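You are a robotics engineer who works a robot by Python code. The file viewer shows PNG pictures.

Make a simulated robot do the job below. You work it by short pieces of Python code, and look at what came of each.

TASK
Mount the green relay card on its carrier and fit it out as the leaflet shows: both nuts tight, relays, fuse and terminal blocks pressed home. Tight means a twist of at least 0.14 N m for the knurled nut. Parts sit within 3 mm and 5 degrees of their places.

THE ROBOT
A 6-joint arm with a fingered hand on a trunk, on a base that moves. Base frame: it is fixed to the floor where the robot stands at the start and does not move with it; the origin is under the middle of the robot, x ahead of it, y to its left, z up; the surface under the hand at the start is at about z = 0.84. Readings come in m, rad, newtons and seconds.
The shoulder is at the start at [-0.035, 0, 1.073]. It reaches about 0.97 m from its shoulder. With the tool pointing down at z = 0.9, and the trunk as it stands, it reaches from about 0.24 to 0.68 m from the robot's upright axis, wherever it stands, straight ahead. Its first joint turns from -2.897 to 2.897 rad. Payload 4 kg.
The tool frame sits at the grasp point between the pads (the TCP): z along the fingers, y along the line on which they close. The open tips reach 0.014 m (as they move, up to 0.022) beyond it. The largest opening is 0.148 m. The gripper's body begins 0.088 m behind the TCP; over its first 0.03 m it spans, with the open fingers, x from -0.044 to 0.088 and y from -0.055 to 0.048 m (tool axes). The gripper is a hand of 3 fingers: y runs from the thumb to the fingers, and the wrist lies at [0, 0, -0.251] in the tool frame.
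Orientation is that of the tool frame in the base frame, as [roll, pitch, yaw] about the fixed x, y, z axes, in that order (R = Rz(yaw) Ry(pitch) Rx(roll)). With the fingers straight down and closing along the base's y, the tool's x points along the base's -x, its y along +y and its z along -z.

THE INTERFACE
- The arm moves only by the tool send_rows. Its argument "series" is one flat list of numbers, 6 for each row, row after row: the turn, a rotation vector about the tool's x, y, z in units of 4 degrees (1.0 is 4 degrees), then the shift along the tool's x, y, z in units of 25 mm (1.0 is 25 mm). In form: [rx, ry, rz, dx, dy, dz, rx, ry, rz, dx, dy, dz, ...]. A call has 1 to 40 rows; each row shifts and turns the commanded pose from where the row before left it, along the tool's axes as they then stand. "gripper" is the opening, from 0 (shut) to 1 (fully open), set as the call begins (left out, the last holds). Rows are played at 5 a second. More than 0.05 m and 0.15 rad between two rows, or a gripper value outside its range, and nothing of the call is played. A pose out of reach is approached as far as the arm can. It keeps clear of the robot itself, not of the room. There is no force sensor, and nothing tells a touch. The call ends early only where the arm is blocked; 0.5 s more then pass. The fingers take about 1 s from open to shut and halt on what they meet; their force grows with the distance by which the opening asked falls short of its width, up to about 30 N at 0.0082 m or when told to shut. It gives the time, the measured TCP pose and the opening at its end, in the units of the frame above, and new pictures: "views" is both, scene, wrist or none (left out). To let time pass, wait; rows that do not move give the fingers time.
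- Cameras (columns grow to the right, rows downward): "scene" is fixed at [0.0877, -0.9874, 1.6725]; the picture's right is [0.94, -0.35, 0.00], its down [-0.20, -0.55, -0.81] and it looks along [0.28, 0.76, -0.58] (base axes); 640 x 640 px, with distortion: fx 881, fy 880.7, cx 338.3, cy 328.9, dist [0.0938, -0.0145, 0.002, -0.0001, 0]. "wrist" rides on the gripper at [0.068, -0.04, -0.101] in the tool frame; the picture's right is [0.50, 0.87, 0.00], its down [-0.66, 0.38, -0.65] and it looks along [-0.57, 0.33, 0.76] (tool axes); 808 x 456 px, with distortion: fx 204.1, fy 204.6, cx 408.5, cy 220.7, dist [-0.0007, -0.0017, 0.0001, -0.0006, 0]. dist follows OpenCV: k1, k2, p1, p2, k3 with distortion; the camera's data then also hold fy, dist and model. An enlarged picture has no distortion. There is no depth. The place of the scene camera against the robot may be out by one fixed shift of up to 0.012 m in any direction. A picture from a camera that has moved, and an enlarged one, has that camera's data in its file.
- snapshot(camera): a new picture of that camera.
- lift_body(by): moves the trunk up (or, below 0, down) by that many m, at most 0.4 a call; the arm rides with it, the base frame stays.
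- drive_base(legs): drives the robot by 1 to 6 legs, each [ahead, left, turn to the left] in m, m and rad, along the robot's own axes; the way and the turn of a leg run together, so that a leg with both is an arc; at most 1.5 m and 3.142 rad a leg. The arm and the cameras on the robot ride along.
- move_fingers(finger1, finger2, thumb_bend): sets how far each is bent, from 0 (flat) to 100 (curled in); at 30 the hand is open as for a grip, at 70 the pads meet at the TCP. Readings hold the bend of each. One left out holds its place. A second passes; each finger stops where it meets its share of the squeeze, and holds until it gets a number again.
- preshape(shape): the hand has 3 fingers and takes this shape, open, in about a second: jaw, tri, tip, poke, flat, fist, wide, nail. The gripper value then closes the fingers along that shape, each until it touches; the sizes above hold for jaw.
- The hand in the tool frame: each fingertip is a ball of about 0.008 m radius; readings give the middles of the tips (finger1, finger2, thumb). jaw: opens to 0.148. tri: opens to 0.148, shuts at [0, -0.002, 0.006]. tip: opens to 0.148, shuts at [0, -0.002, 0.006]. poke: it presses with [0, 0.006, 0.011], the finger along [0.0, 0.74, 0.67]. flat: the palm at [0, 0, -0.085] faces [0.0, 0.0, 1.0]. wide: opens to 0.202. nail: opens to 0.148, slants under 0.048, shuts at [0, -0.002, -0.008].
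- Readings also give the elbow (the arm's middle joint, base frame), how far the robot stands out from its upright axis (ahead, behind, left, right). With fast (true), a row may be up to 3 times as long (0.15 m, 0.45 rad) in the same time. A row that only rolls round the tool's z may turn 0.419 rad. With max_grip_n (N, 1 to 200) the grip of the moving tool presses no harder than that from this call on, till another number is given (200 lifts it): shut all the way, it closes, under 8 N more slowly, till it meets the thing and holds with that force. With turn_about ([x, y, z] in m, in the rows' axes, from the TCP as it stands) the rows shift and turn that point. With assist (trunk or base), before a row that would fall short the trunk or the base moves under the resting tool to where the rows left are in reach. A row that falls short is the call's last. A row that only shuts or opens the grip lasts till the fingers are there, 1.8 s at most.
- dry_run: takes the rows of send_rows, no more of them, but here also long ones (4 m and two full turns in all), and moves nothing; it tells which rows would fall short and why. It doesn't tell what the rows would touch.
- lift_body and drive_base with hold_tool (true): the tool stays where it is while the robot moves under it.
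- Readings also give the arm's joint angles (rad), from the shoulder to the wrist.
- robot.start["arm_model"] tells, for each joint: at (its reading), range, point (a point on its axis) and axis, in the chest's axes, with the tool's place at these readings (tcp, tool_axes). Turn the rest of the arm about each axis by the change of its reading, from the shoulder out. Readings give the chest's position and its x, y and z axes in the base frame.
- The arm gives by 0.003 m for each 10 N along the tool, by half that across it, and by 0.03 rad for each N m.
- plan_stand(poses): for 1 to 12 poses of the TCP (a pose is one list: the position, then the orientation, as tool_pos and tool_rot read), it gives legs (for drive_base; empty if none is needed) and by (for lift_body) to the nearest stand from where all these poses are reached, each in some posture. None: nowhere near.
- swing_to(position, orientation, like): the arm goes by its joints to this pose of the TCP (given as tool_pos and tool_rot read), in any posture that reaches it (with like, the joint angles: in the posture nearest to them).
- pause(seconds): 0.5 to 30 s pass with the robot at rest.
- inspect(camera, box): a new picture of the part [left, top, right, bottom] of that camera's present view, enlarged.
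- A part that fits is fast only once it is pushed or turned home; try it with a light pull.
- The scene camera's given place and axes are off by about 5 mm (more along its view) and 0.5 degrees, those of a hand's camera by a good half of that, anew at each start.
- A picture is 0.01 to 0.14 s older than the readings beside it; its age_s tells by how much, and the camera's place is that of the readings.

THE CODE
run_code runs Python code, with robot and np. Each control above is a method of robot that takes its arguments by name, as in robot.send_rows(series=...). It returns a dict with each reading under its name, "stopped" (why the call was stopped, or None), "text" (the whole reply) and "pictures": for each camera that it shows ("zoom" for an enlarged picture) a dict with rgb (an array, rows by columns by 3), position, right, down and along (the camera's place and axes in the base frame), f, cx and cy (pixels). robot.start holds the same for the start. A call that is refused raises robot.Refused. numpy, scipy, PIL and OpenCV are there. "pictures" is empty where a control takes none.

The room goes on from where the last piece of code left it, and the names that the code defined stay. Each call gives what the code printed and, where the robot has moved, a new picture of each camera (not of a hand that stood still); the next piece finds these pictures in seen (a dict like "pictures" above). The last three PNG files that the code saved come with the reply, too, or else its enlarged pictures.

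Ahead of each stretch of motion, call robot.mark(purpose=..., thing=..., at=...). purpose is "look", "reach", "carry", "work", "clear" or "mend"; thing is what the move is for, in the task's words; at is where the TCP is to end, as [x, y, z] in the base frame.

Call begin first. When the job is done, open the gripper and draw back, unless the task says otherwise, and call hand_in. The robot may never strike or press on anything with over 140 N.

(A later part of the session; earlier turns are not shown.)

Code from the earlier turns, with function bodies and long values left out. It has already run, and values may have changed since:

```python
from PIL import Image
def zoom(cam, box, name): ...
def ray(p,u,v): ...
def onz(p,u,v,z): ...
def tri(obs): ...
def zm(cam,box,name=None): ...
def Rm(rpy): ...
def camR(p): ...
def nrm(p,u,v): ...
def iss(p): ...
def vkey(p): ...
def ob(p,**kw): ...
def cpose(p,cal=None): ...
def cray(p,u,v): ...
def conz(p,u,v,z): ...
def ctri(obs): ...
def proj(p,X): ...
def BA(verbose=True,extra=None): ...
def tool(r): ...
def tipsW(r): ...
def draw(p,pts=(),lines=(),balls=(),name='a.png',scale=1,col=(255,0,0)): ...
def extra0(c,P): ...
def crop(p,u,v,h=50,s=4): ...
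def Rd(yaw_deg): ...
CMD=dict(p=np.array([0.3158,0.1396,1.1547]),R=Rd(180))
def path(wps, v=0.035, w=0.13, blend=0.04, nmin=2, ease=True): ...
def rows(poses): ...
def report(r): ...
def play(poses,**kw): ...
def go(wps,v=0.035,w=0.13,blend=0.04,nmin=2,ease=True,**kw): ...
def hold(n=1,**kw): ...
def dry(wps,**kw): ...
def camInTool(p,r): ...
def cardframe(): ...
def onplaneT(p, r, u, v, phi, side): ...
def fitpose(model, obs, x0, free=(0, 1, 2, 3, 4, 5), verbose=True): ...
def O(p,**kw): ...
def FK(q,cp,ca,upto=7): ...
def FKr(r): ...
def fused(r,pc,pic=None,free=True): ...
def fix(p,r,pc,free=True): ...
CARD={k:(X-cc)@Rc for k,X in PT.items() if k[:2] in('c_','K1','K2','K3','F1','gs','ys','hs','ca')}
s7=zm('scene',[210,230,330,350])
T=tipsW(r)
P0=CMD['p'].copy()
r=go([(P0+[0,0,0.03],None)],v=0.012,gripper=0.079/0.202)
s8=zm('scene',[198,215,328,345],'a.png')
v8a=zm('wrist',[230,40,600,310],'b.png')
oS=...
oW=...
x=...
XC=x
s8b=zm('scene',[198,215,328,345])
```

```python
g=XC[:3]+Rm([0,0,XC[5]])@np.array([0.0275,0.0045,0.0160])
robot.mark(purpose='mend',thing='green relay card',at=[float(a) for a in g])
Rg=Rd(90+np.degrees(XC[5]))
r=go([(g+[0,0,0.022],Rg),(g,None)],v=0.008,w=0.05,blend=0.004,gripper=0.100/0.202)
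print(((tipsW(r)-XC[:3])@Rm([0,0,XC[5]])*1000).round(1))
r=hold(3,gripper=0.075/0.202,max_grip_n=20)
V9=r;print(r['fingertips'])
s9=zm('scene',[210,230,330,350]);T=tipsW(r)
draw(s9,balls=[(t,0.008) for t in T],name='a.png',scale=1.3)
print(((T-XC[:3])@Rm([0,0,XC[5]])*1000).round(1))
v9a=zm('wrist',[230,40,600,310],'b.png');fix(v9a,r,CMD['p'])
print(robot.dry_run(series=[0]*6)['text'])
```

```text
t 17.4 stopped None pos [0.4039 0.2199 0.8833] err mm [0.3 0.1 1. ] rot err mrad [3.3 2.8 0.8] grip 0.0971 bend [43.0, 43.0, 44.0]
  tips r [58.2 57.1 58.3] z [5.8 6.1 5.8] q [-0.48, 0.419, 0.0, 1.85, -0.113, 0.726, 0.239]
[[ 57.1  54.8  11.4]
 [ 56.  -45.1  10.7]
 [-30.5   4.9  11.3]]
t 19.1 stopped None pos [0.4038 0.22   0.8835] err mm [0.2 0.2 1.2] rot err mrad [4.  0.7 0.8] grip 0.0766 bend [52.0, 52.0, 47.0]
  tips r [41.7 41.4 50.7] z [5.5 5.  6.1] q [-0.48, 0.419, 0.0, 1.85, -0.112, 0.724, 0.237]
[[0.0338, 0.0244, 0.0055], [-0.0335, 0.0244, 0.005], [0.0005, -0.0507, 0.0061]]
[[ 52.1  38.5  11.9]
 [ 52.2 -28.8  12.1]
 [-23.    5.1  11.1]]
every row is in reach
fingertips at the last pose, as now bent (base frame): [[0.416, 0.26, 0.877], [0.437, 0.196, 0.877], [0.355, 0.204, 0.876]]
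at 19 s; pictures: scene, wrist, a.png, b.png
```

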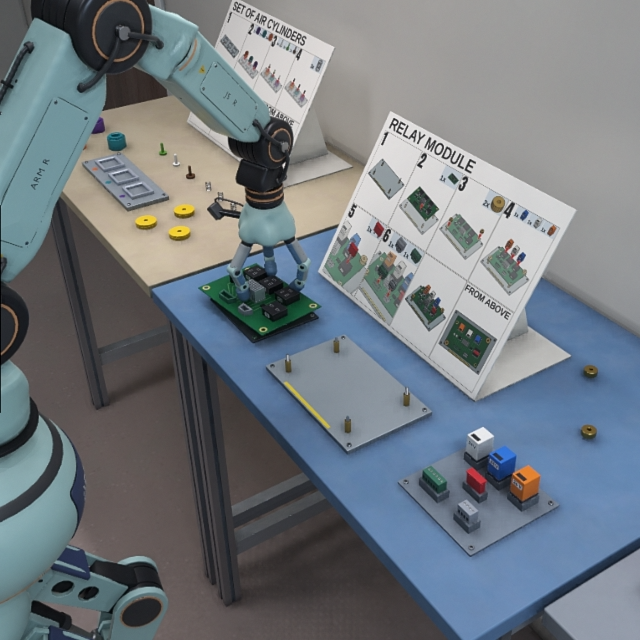

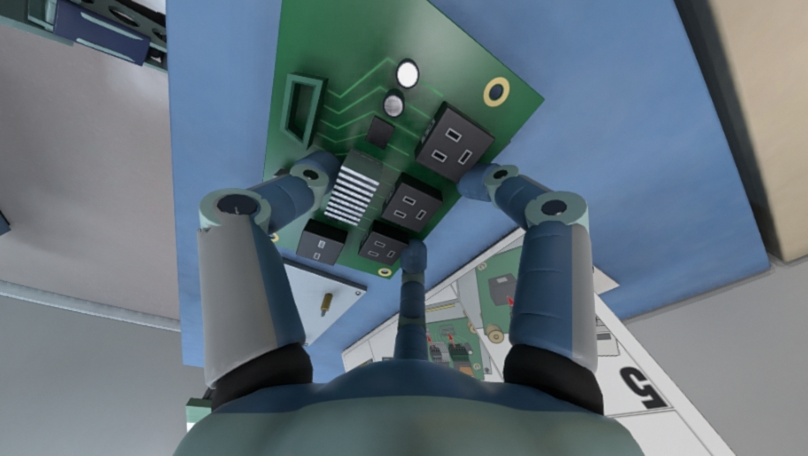

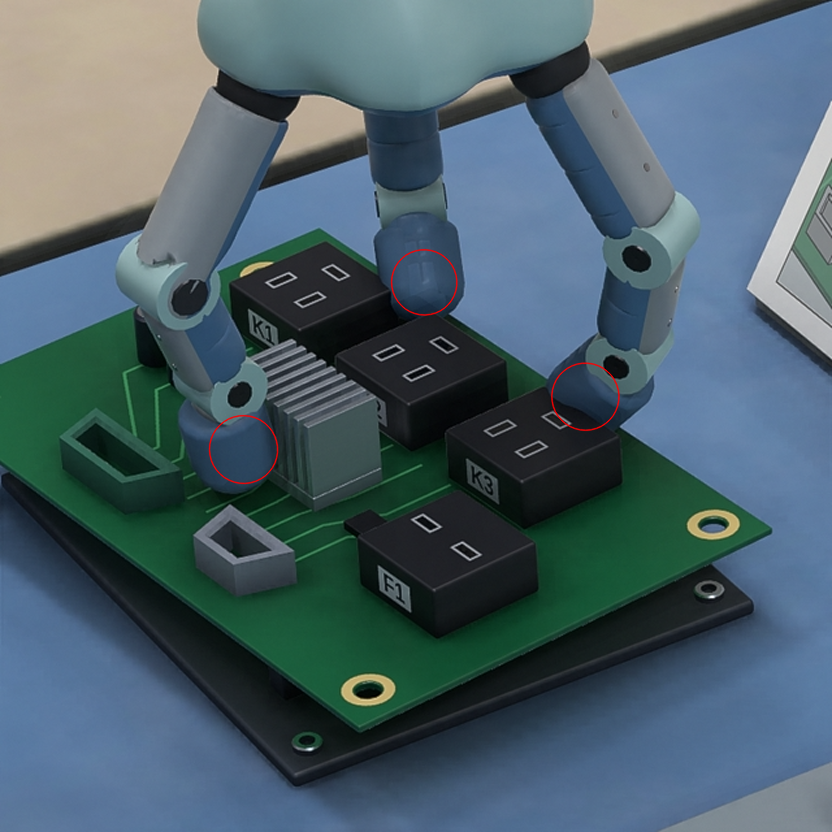

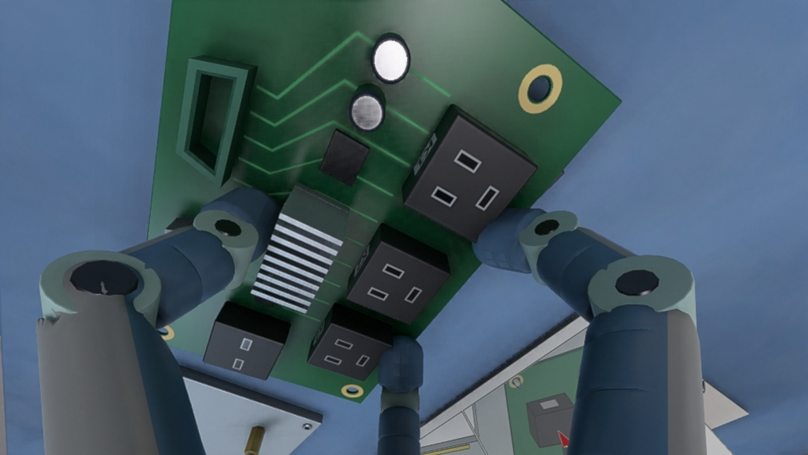

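```python
P0=CMD['p'].copy()
robot.mark(purpose='carry',thing='green relay card',at=[0.4625,-0.037,0.8865])
r=go([(P0+[0,0,0.03],None)],v=0.012)
V10=r;print(r['fingertips'])
s10=zm('scene',[195,205,330,340],'a.png')
v10a=zm('wrist',[230,40,600,310],'b.png');fix(v10a,r,CMD['p'])
```

```text
t 20.6 stopped None pos [0.4036 0.2196 0.9129] err mm [-0.  -0.2  0.6] rot err mrad [4.  0.7 0.8] grip 0.0714 bend [52.0, 52.0, 50.0]
  tips r [42.  41.9 45.7] z [6.7 6.1 6.1] q [-0.485, 0.367, 0.0, 1.834, -0.106, 0.792, 0.234]
[[0.036, 0.0217, 0.0067], [-0.0361, 0.0213, 0.0061], [-0.0004, -0.0457, 0.0061]]
at 21 s; pictures: scene, wrist, a.png, b.png
```

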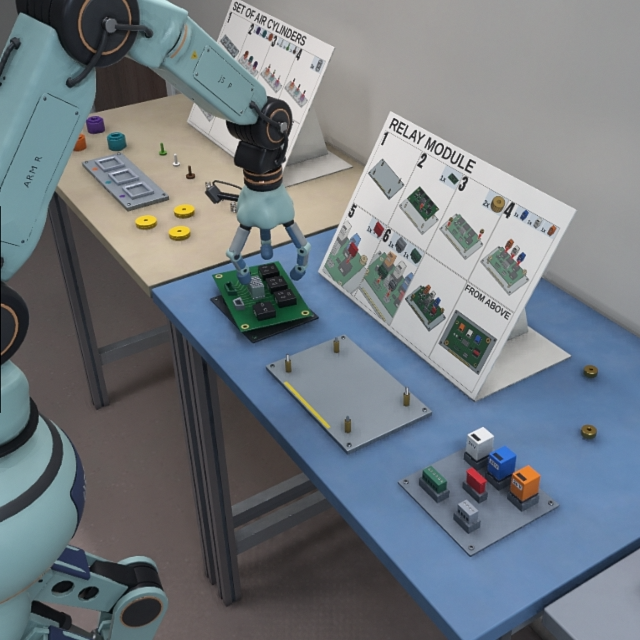

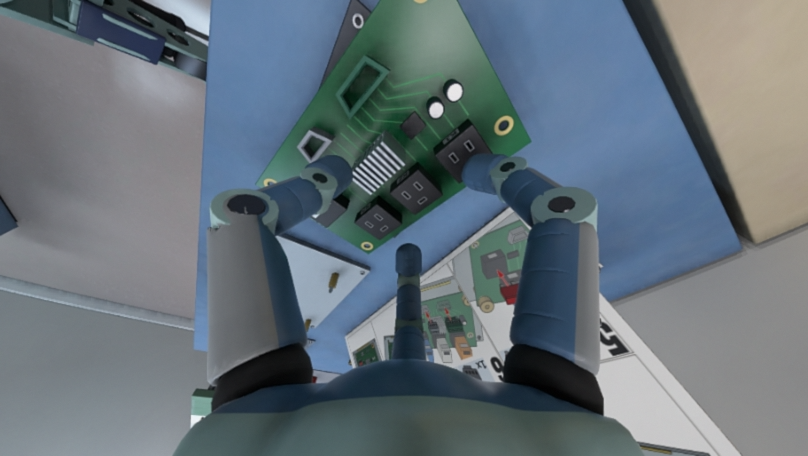

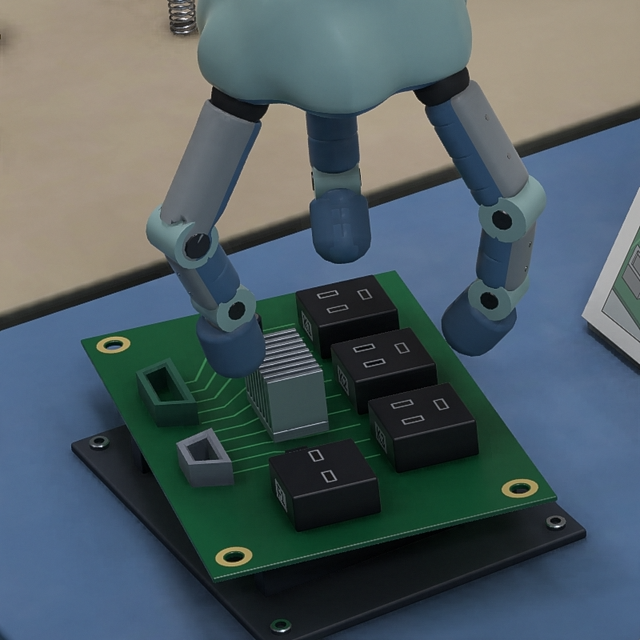

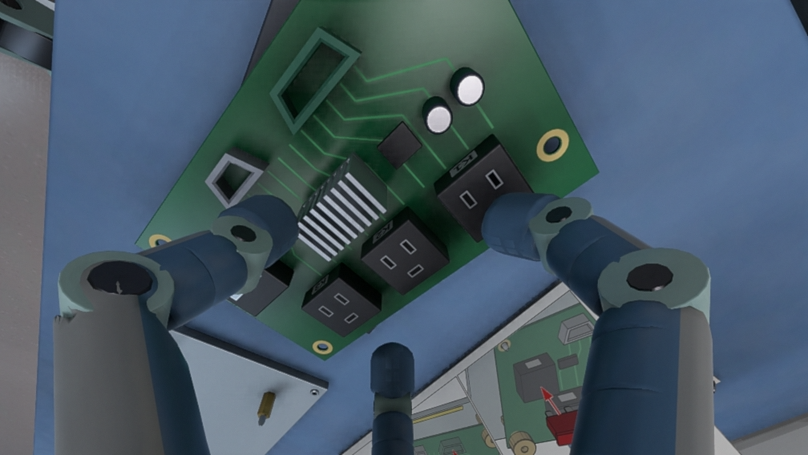

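```python
oS=O(s10,c_hnl=(113,345),c_hnr=(233,557),c_hfr=(520,489),c_nl=(81,339),c_nr=(212,579),c_fr=(557,498),c_fl=(395,271),K1a=(328,293),K1b=(337,309),K1c=(365,294),K2a=(365,347),K2b=(375,364),K2c=(403,348),K3a=(402,404),K3b=(412,421),K3c=(441,404),F1a=(316,456),F1b=(329,477))
oW=O(v10a,c_hfl=(553,145),c_fl=(600,172),c_hfr=(322,347),c_fr=(327,360),K1a=(494,179),K1b=(468,199),K2a=(407,247),K2b=(388,262),K2c=(415,272),K3a=(341,299),K3b=(325,311),K3c=(351,319),cap1=(468,90),cap2=(438,118),c_nr=(135,247))
for o_ in (oS,oW,oS+oW):
    x=fitpose(CARD,o_,np.r_[XC[:3],0,0,-0.1])
XC=x
import io,contextlib
def quiet(f,*a,**k):
    with contextlib.redirect_stdout(io.StringIO()): return f(*a,**k)
Rz=Rm([0,0,XC[5]])
def box(c,R,x0,x1,y0,y1,z): return [c+R@np.array(a)/1000 for a in [(x0,y0,z),(x1,y0,z),(x1,y1,z),(x0,y1,z),(x0,y0,z)]]
L=[box(XC[:3],Rz,15.5,44.8,-53,-24,14.5),box(XC[:3],Rz,15.5,44.8,-9,20,14.5),box(XC[:3],Rz,-17,3,-13.5,20.3,23.7),box(XC[:3],Rz,-27,2.3,-76,-47,14.5)]
draw(s10,lines=L,name='a.png',scale=1.4);draw(v10a,lines=L,name='b.png',scale=1.4)
```

```text
pos [0.3829 0.2102 0.8717] deg [-3.9  -0.84  0.68] rms 0.61 max 1.4
pos [0.3845 0.2134 0.8674] deg [0.4  0.17 1.08] rms 0.74 max 2.1
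pos [0.384  0.2139 0.8692] deg [-3.51 -1.03  0.61] rms 2.85 max 10.8
at 21 s; pictures: a.png, b.png
```

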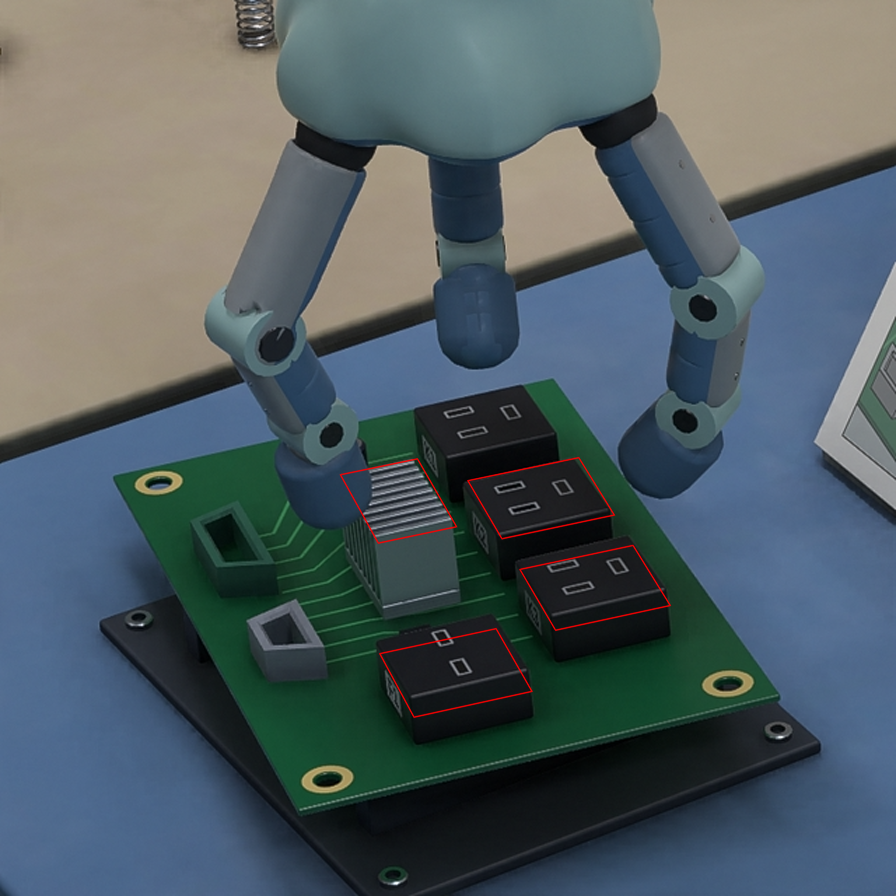

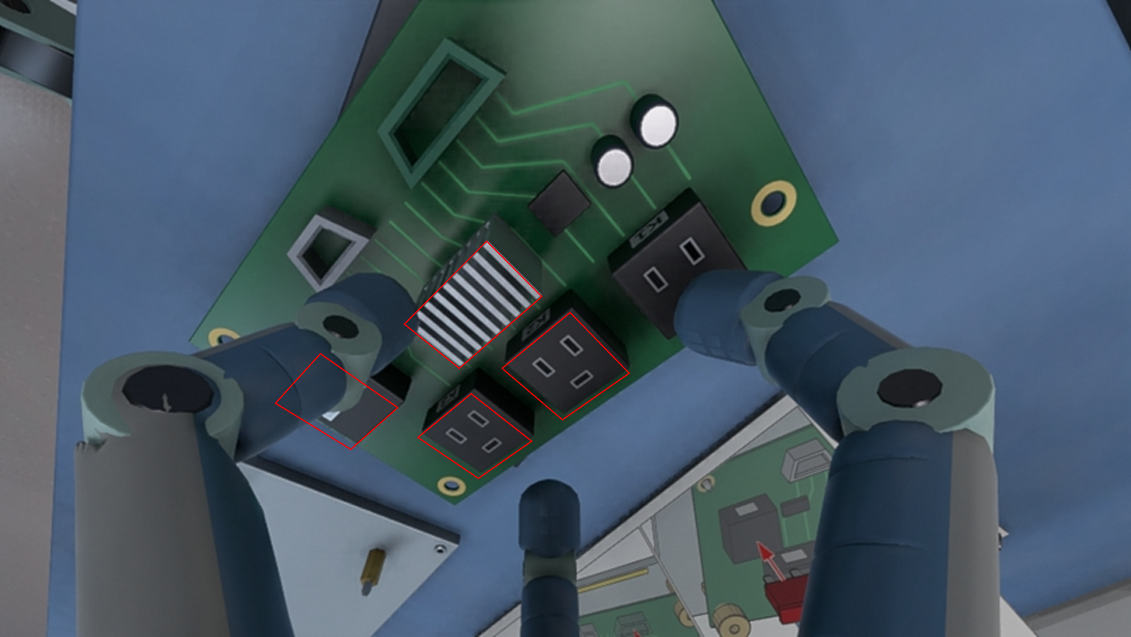

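```python
s11=zm('scene',[195,225,330,360],'a.png')
v11=zm('wrist',[230,40,600,310],'b.png');v11['pos0']=v10a['pos0'];fix(v11,V10,CMD['p'])
print(np.abs(v11['rgb'].astype(int)-v10a['rgb']).mean(),s11['age_s'],s10['age_s'])
print(robot.dry_run(series=[0]*6)['text'])
```

```text
5.8463596634388715 0.074 0.075
every row is in reach
fingertips at the last pose, as now bent (base frame): [[0.414, 0.264, 0.906], [0.438, 0.19, 0.907], [0.361, 0.206, 0.906]]
at 21 s; pictures: scene, wrist, a.png, b.png
```

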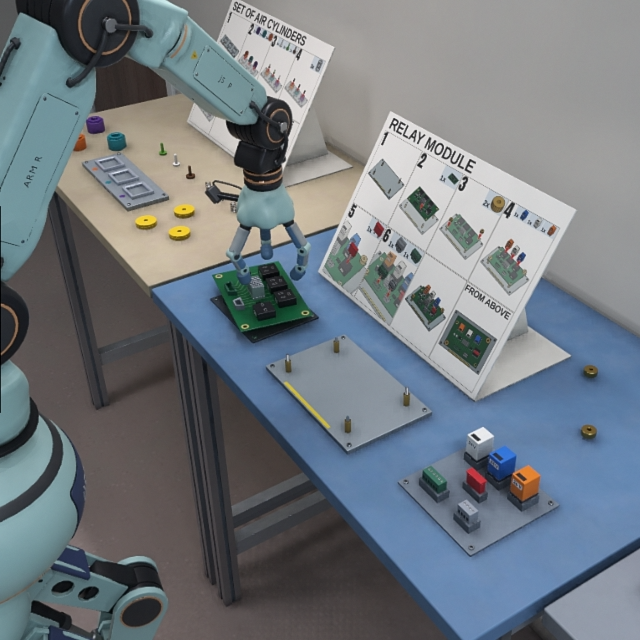

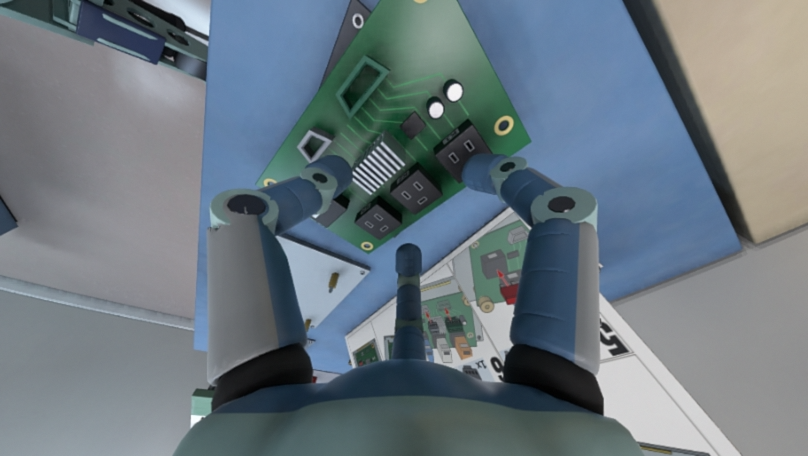

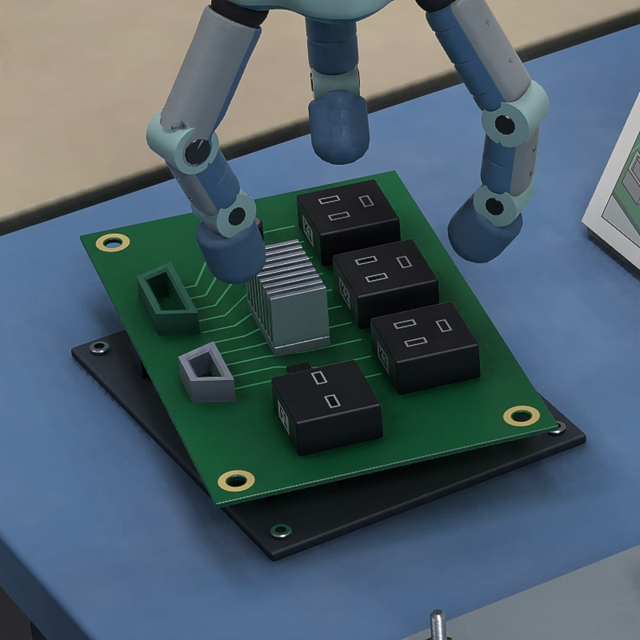

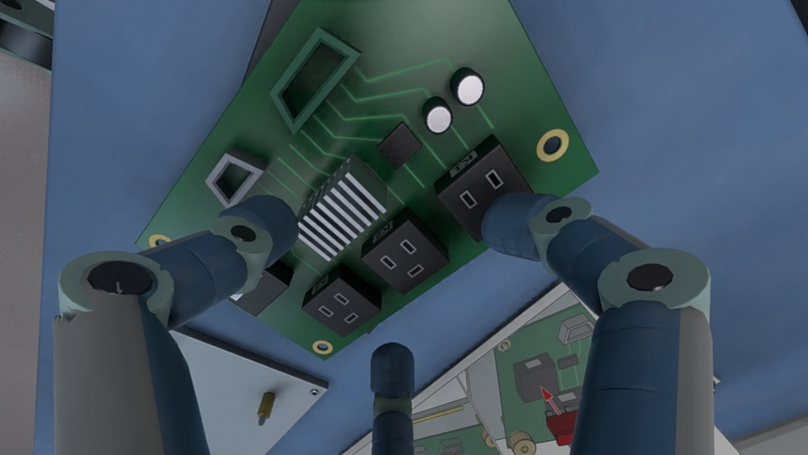

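```python
oS=O(s11,c_hnl=(113,242),c_hnr=(236,481),c_hfr=(522,416),c_nl=(80,235),c_nr=(215,504),c_fr=(560,425),c_fl=(394,171),K1a=(330,200),K1b=(339,216),K1c=(367,201),K2a=(367,260),K2b=(377,277),K2c=(404,262),K3a=(405,325),K3b=(415,342),K3c=(444,326),F1a=(320,378),F1b=(333,401))
oW=[(v11,k,u,v) for _,k,u,v in oW]
for o_ in (oS,oW,oS+oW):
    x=fitpose(CARD,o_,np.r_[XC[:3],0,0,0.0])
XC=x
```

```text
pos [0.3833 0.2109 0.8683] deg [-0.16  0.01  0.76] rms 0.57 max 1.3
pos [0.3845 0.2134 0.8674] deg [0.4  0.17 1.08] rms 0.74 max 2.1
pos [0.3842 0.2135 0.8667] deg [ 0.   -0.1   0.76] rms 0.99 max 4.0
at 21 s; pictures: none, as the robot has not moved
```

```python
Rz=Rm([0,0,XC[5]])
g=XC[:3]+Rz@np.array([0.022,-0.017,0.0146])
Rg=Rd(180+np.degrees(XC[5]))
robot.mark(purpose='mend',thing='green relay card',at=[float(a) for a in g])
r=report(robot.move_fingers(finger1=42,finger2=52,thumb_bend=47.5))
print(r['fingertips'])
r=go([(g+[0,0,0.026],Rg)],v=0.02)
print(((tipsW(r)-XC[:3])@Rz*1000).round(1))
V12=r
v12=zm('wrist',[230,20,600,290]);fix(v12,r,CMD['p'])
L=[box(XC[:3],Rz,15.5,44.8,-53,-24,14.5),box(XC[:3],Rz,15.5,44.8,-9,20,14.5),box(XC[:3],Rz,-17,3,-13.5,20.3,23.7),box(XC[:3],Rz,-27,2.3,-76,-47,14.5)]
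draw(v12,lines=L,balls=[(t,0.008) for t in tipsW(r)],pts=[XC[:3]+Rm(XC[3:])@v for v in CARD.values()],name='b.png',scale=1.3)
```

```text
t 21.8 stopped None pos [0.4035 0.2195 0.9127] err mm [-0.1 -0.3  0.4] rot err mrad [3.3 2.8 0.8] grip 0.08 bend [42.0, 52.0, 47.0]
  tips r [59.8 41.9 50.5] z [5.6 6.1 6.1] q [-0.485, 0.368, 0.0, 1.834, -0.106, 0.794, 0.236]
[[0.0515, 0.0304, 0.0056], [-0.0361, 0.0213, 0.0061], [-0.0001, -0.0505, 0.0061]]
t 24.5 stopped None pos [0.4048 0.1964 0.9063] err mm [-1.6 -0.4 -1. ] rot err mrad [ 1.6 -2.  -0.6] grip 0.0801 bend [42.0, 52.0, 47.0]
  tips r [59.8 41.9 50.5] z [5.6 6.1 6.1] q [-0.438, 0.358, 0.0, 1.868, -0.099, 0.763, -1.082]
[[-31.1  13.1  34. ]
 [ 56.5   3.9  33.6]
 [ 20.5 -67.9  33.4]]
at 25 s; pictures: scene, wrist, b.png
```

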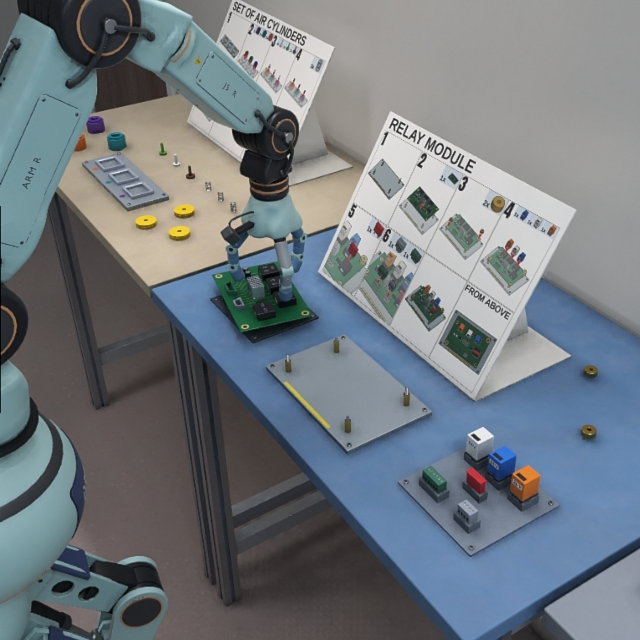

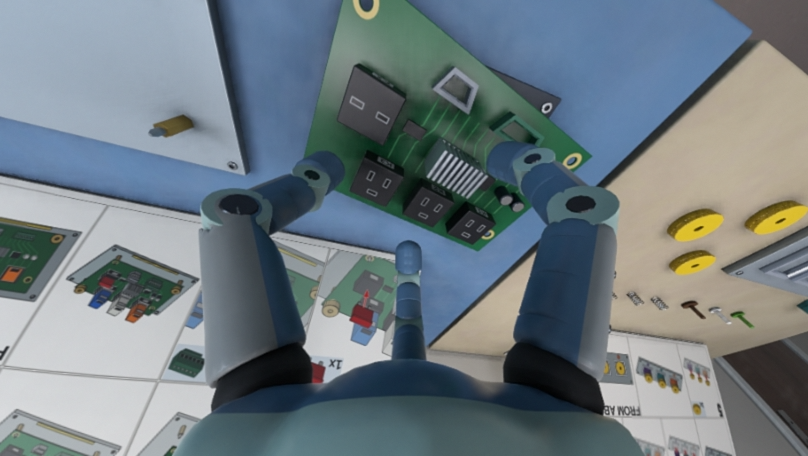

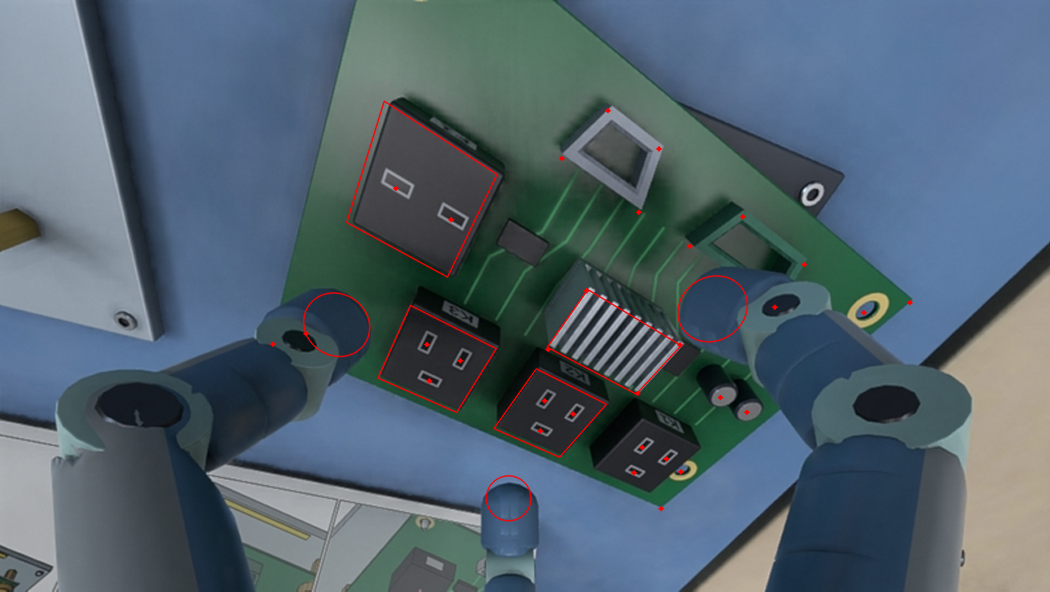

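```python
r=go([(g+[0.002,0,0.0002],None)],v=0.01)
print(((tipsW(r)-XC[:3])@Rz*1000).round(1))
r=report(robot.move_fingers(finger1=52,finger2=63,thumb_bend=58))
print(r['fingertips'])
print(((tipsW(r)-XC[:3])@Rz*1000).round(1))
V13=r
s13=zm('scene',[205,225,330,350],'a.png')
v13=zm('wrist',[230,20,600,290],'b.png');fix(v13,r,CMD['p'],free=False)
def tipsnow():
    d=robot.dry_run(series=[0]*6);return np.array(d['fingertips at the last pose, as now bent (base frame)'])
print(((tipsnow()-XC[:3])@Rz*1000).round(1))
```

```text
t 25.8 stopped None pos [0.4081 0.197  0.8822] err mm [-0.3  0.2  0.7] rot err mrad [ 4.6 -1.9  0.4] grip 0.0801 bend [42.0, 52.0, 47.0]
  tips r [59.8 41.9 50.5] z [5.6 6.1 6.1] q [-0.429, 0.405, 0.0, 1.876, -0.103, 0.707, -1.08]
[[-27.8  13.6  10. ]
 [ 59.8   4.5   9.6]
 [ 23.8 -67.3   9.2]]
t 27.1 stopped None pos [0.4084 0.1972 0.8832] err mm [-0.   0.4  1.7] rot err mrad [14.7 -7.8  0.5] grip 0.0516 bend [49.0, 52.0, 58.0]
  tips r [47.  39.2 28.9] z [6.  9.5 5. ] q [-0.428, 0.398, 0.0, 1.881, -0.094, 0.698, -1.089]
[[0.0401, 0.0245, 0.006], [-0.0332, 0.0209, 0.0095], [-0.0003, -0.0289, 0.005]]
[[-16.1   8.   10.6]
 [ 57.3   4.4   7.6]
 [ 24.3 -45.4  11.1]]
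[[-16.1   7.7   8.3]
 [ 56.9   4.8   5.3]
 [ 24.2 -45.8   9.3]]
at 27 s; pictures: scene, wrist, a.png, b.png
```

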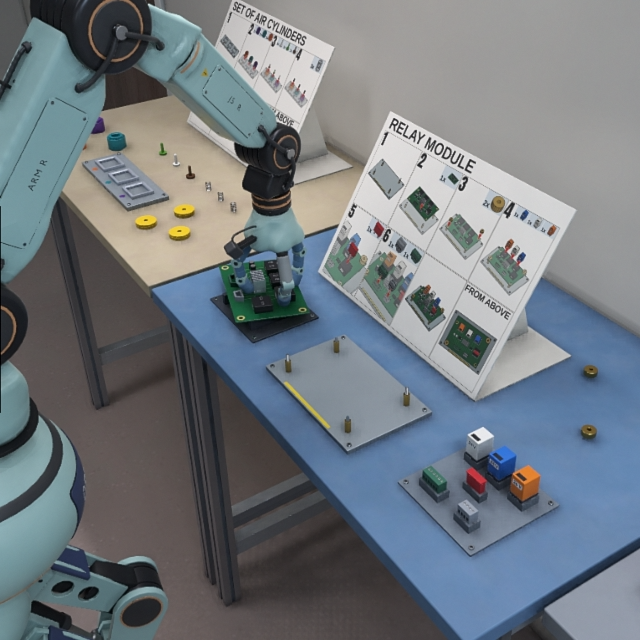

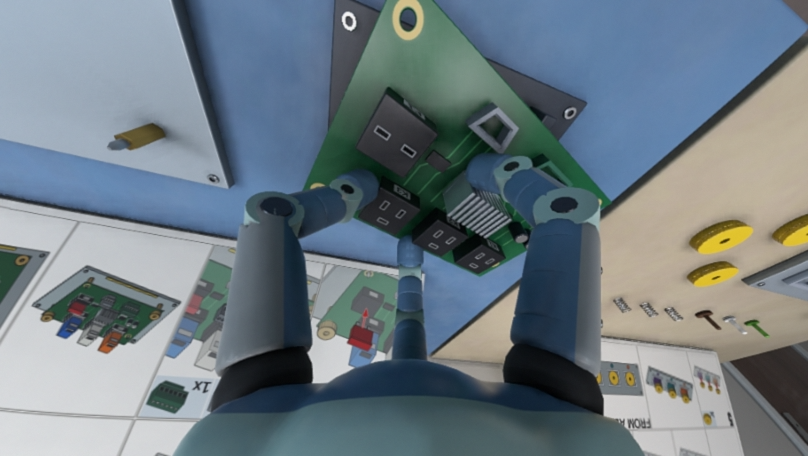

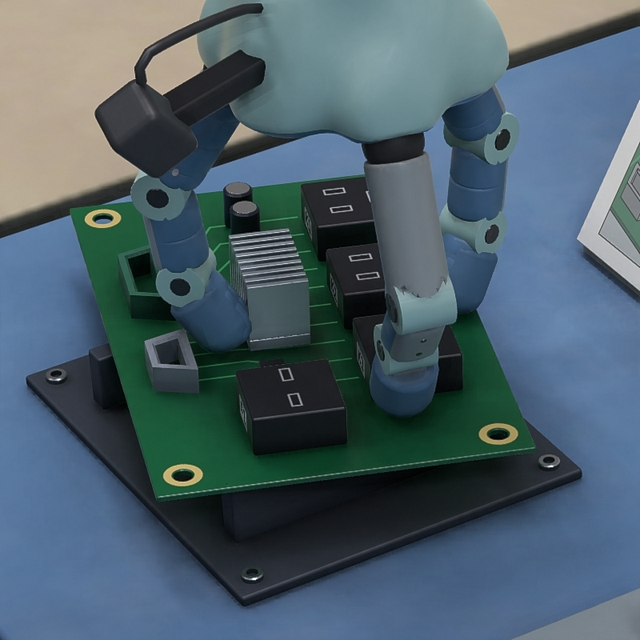

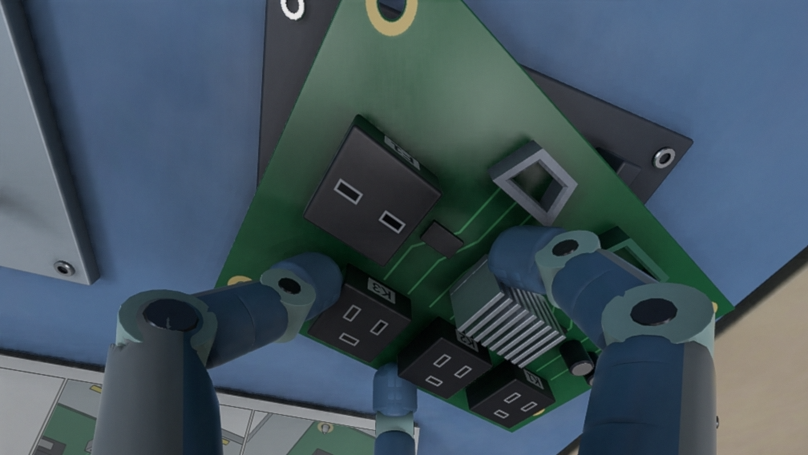

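```python
s14=zm('scene',[205,225,330,350]);v14=zm('wrist',[230,20,600,290]);fix(v14,V13,CMD['p'],free=False)
print(np.abs(s14['rgb'].astype(int)-s13['rgb']).mean())
oS=O(s13,c_hnl=(102,218),c_hnr=(182,475),c_hfr=(498,434),c_nl=(70,208),c_nr=(158,498),c_fr=(535,450),K1a=(334,191),K1b=(341,209),K2a=(361,257),K2b=(368,275),F1a=(287,374),F1b=(295,400),cap1=(238,189),cap2=(244,208))
oW=O(v13,K1a=(528,406),K1b=(512,398),K1c=(502,415),K2a=(462,372),K2b=(441,361),K2c=(434,380),K3a=(379,326),K3b=(352,313),K3c=(349,339),F1a=(392,222),F1b=(348,191),cap2=(581,368),c_fl=(512,432))
for o_ in (oS,oW,oS+oW):
    x=fitpose(CARD,o_,np.r_[XC[:3],0,0,0.0])
XC=x
print(((tipsW(V13)-XC[:3])@Rm(XC[3:])*1000).round(1))
print(((tipsnow()-XC[:3])@Rm(XC[3:])*1000).round(1))
Rz=Rm(XC[3:])
L=[box(XC[:3],Rz,15.5,44.8,-53,-24,14.5),box(XC[:3],Rz,15.5,44.8,-9,20,14.5),box(XC[:3],Rz,-17,3,-13.5,20.3,23.7),box(XC[:3],Rz,-27,2.3,-76,-47,14.5)]
draw(v14,lines=L,balls=[(t,0.008) for t in tipsW(V13)],name='b.png',scale=1.3)
draw(s14,lines=L,balls=[(t,0.008) for t in tipsW(V13)],name='a.png',scale=1.3)
```

```text
0.7994091796875
pos [0.3911 0.2279 0.8679] deg [-0.47  2.05 -5.34] rms 0.78 max 1.7
pos [0.3905 0.2292 0.8679] deg [-0.62  1.97 -5.39] rms 0.58 max 1.0
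pos [0.3914 0.2297 0.8668] deg [-0.34  1.92 -5.3 ] rms 0.9 max 2.7
[[-22.9 -10.7   9.6]
 [ 50.5  -6.4   9.1]
 [ 22.9 -59.5  11.4]]
[[-22.8 -10.9   7.4]
 [ 50.1  -6.2   6.8]
 [ 22.9 -59.9   9.6]]
at 27 s; pictures: scene, wrist, b.png, a.png
```

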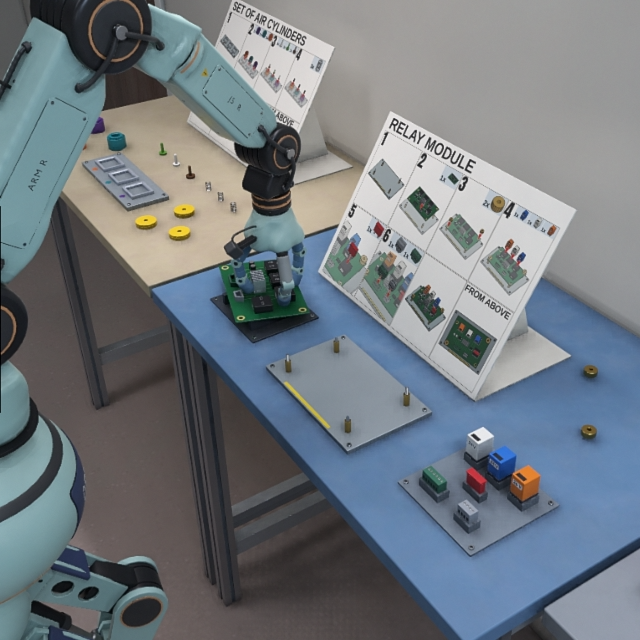

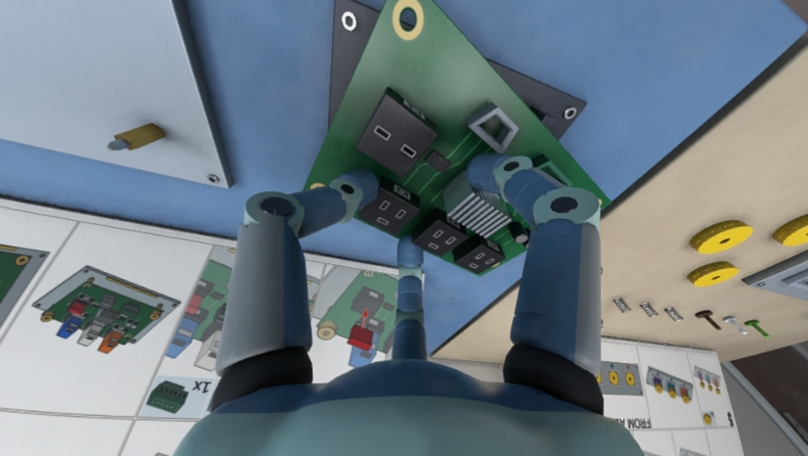

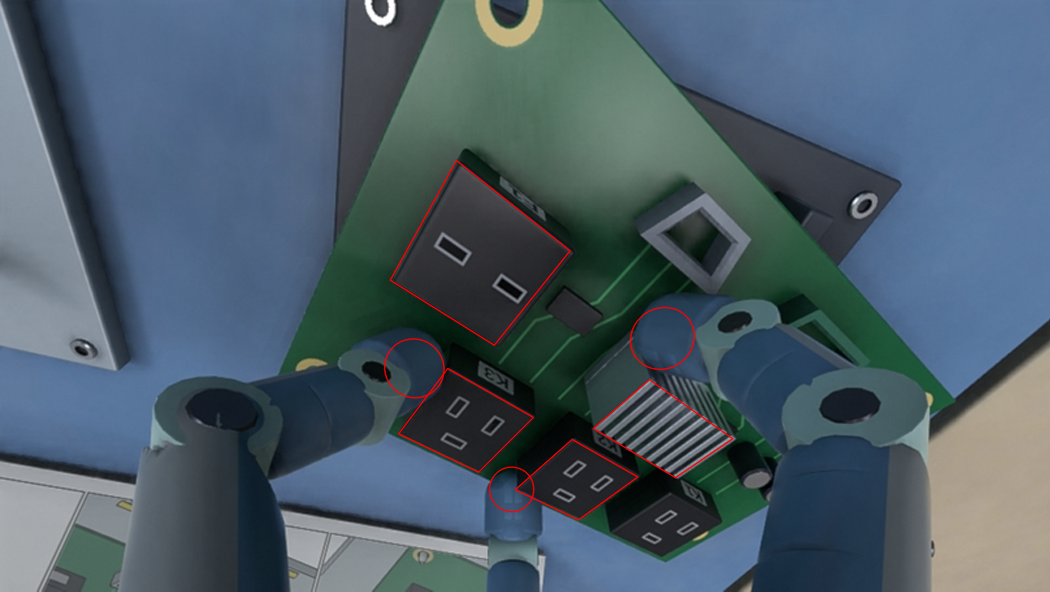

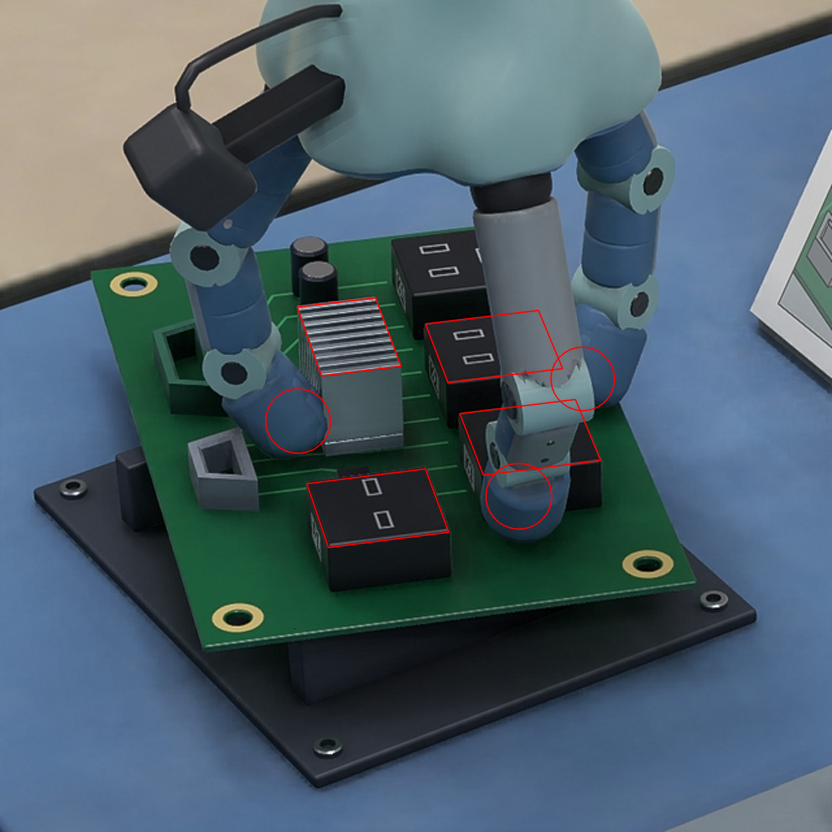

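```python
P0=CMD['p'].copy()
robot.mark(purpose='carry',thing='green relay card',at=[0.4625,-0.06,0.888])
r=go([(P0+[0,0,0.008],None)],v=0.004)
V15=r;print(r['fingertips'])
s15=zm('scene',[205,225,330,350],'a.png')
v15=zm('wrist',[230,20,600,290],'b.png');fix(v15,r,CMD['p'],free=False)
```

```text
t 28.3 stopped None pos [0.4088 0.1964 0.8889] err mm [ 0.4 -0.4 -0.6] rot err mrad [ 1.6  0.  -1.6] grip 0.0535 bend [53.0, 58.0, 55.0]
  tips r [40.8 28.1 38.4] z [6.4 8.8 6.8] q [-0.433, 0.393, 0.0, 1.869, -0.106, 0.73, -1.075]
[[0.0354, 0.0203, 0.0064], [-0.0241, 0.0144, 0.0088], [0.0003, -0.0384, 0.0068]]
at 29 s; pictures: scene, wrist, a.png, b.png
```

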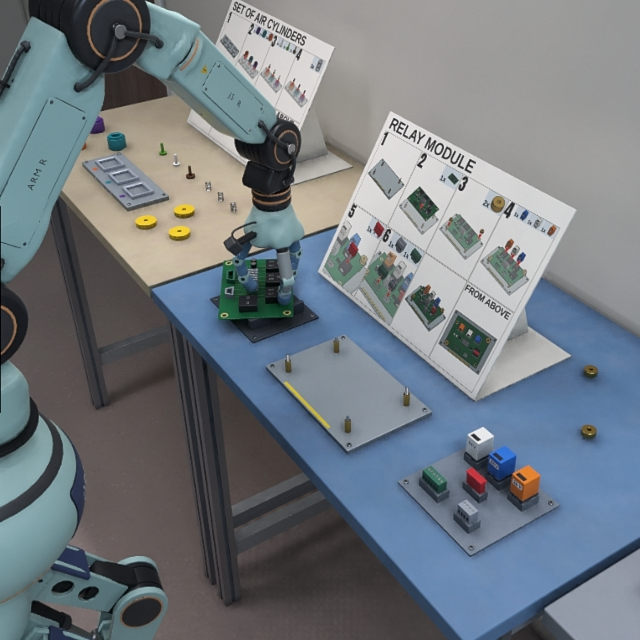

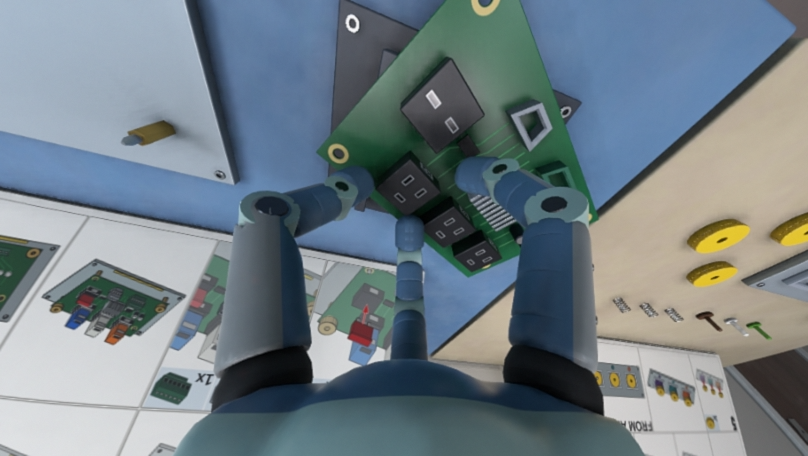

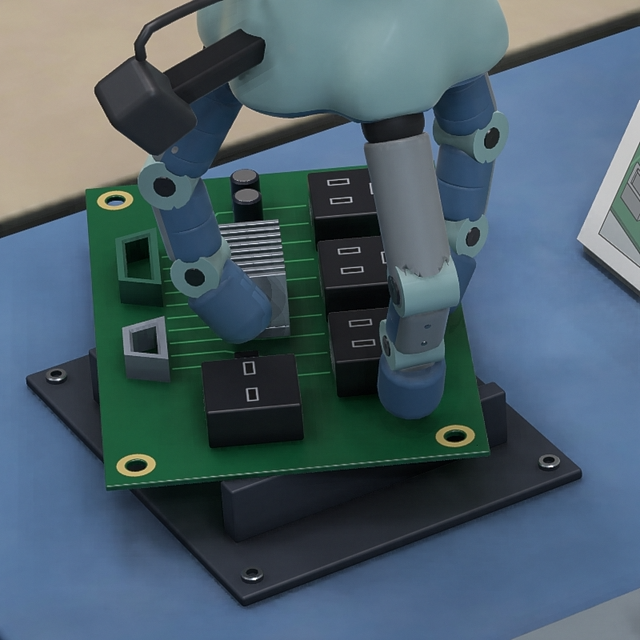

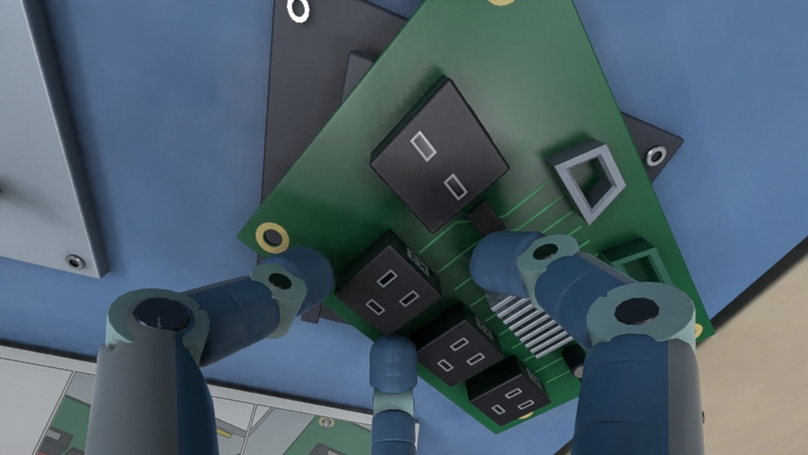

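```python
s16=zm('scene',[205,225,330,350]);v16=zm('wrist',[230,20,600,290]);fix(v16,V15,CMD['p'],free=False)
print(np.abs(s16['rgb'].astype(int)-s15['rgb']).mean())
Image.fromarray(s16['rgb']).save('a.png');Image.fromarray(v16['rgb']).save('b.png')
print(tipsnow(),tipsW(V15))
```

```text
8.0440673828125
[[0.372 0.217 0.883]
 [0.421 0.206 0.881]
 [0.409 0.165 0.883]] [[0.3732 0.2163 0.8825]
 [0.4327 0.2111 0.8801]
 [0.4089 0.158  0.882 ]]
at 29 s; pictures: scene, wrist, a.png, b.png
```

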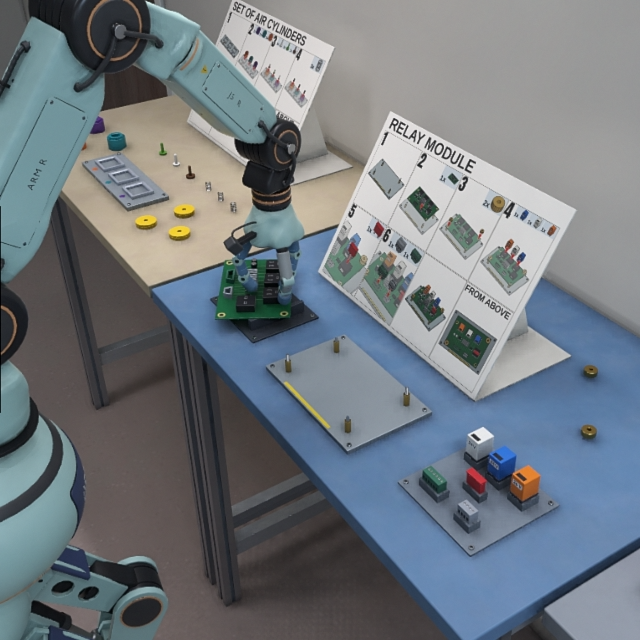

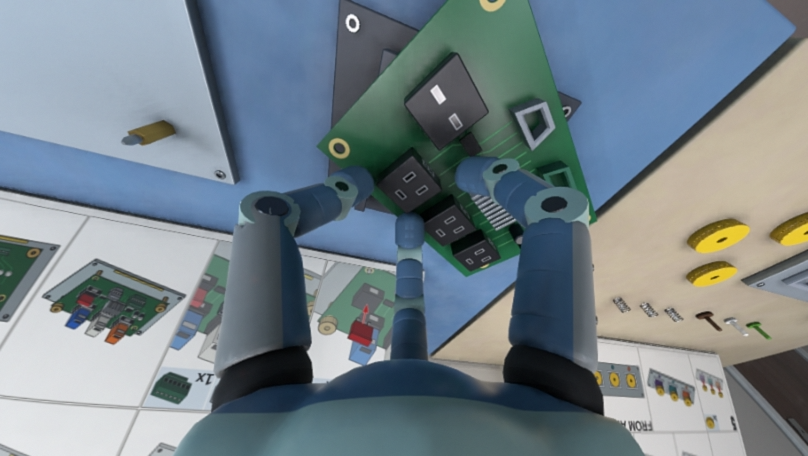

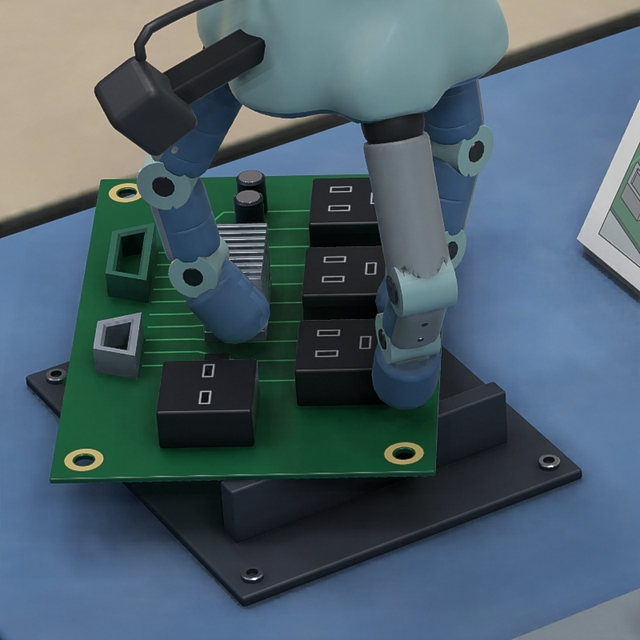

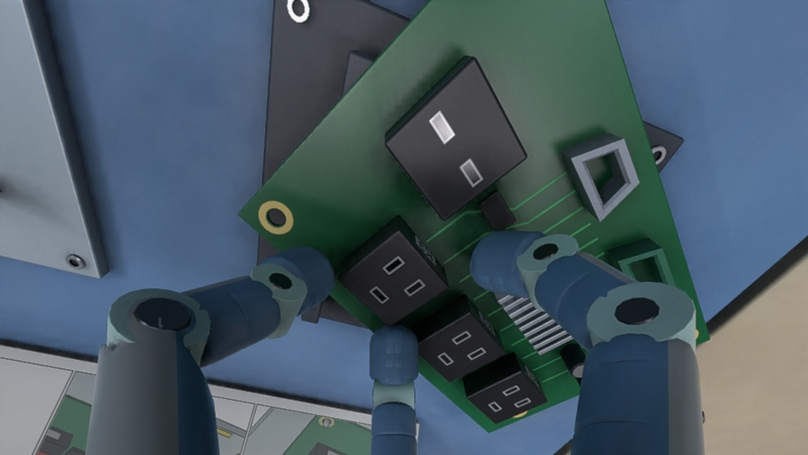

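```python
r=report(robot.pause(seconds=0.5));V17=r;print(r['fingertips'])
s17=zm('scene',[205,225,330,350],'a.png');v17=zm('wrist',[230,20,600,290],'b.png');fix(v17,V17,CMD['p'],free=False)
print(s17['age_s'],v17['age_s'],np.abs(s17['rgb'].astype(int)-s16['rgb']).mean())
print(tipsnow(),tipsW(r))
```

```text
t 29.9 stopped None pos [0.4087 0.1964 0.8889] err mm [ 0.3 -0.4 -0.6] rot err mrad [ 1.6  0.  -1.6] grip 0.0487 bend [52.0, 65.0, 57.0]
  tips r [41.4 15.7 31.8] z [5.9 7.6 5.8] q [-0.433, 0.393, 0.0, 1.869, -0.106, 0.73, -1.075]
[[0.0362, 0.02, 0.0059], [-0.013, 0.0088, 0.0076], [0.0004, -0.0318, 0.0058]]
0.058 0.035 1.1552970377604166
[[0.372 0.217 0.883]
 [0.421 0.206 0.881]
 [0.409 0.165 0.883]] [[0.3723 0.216  0.883 ]
 [0.4216 0.2054 0.8813]
 [0.4087 0.1646 0.883 ]]
at 30 s; pictures: scene, wrist, a.png, b.png
```

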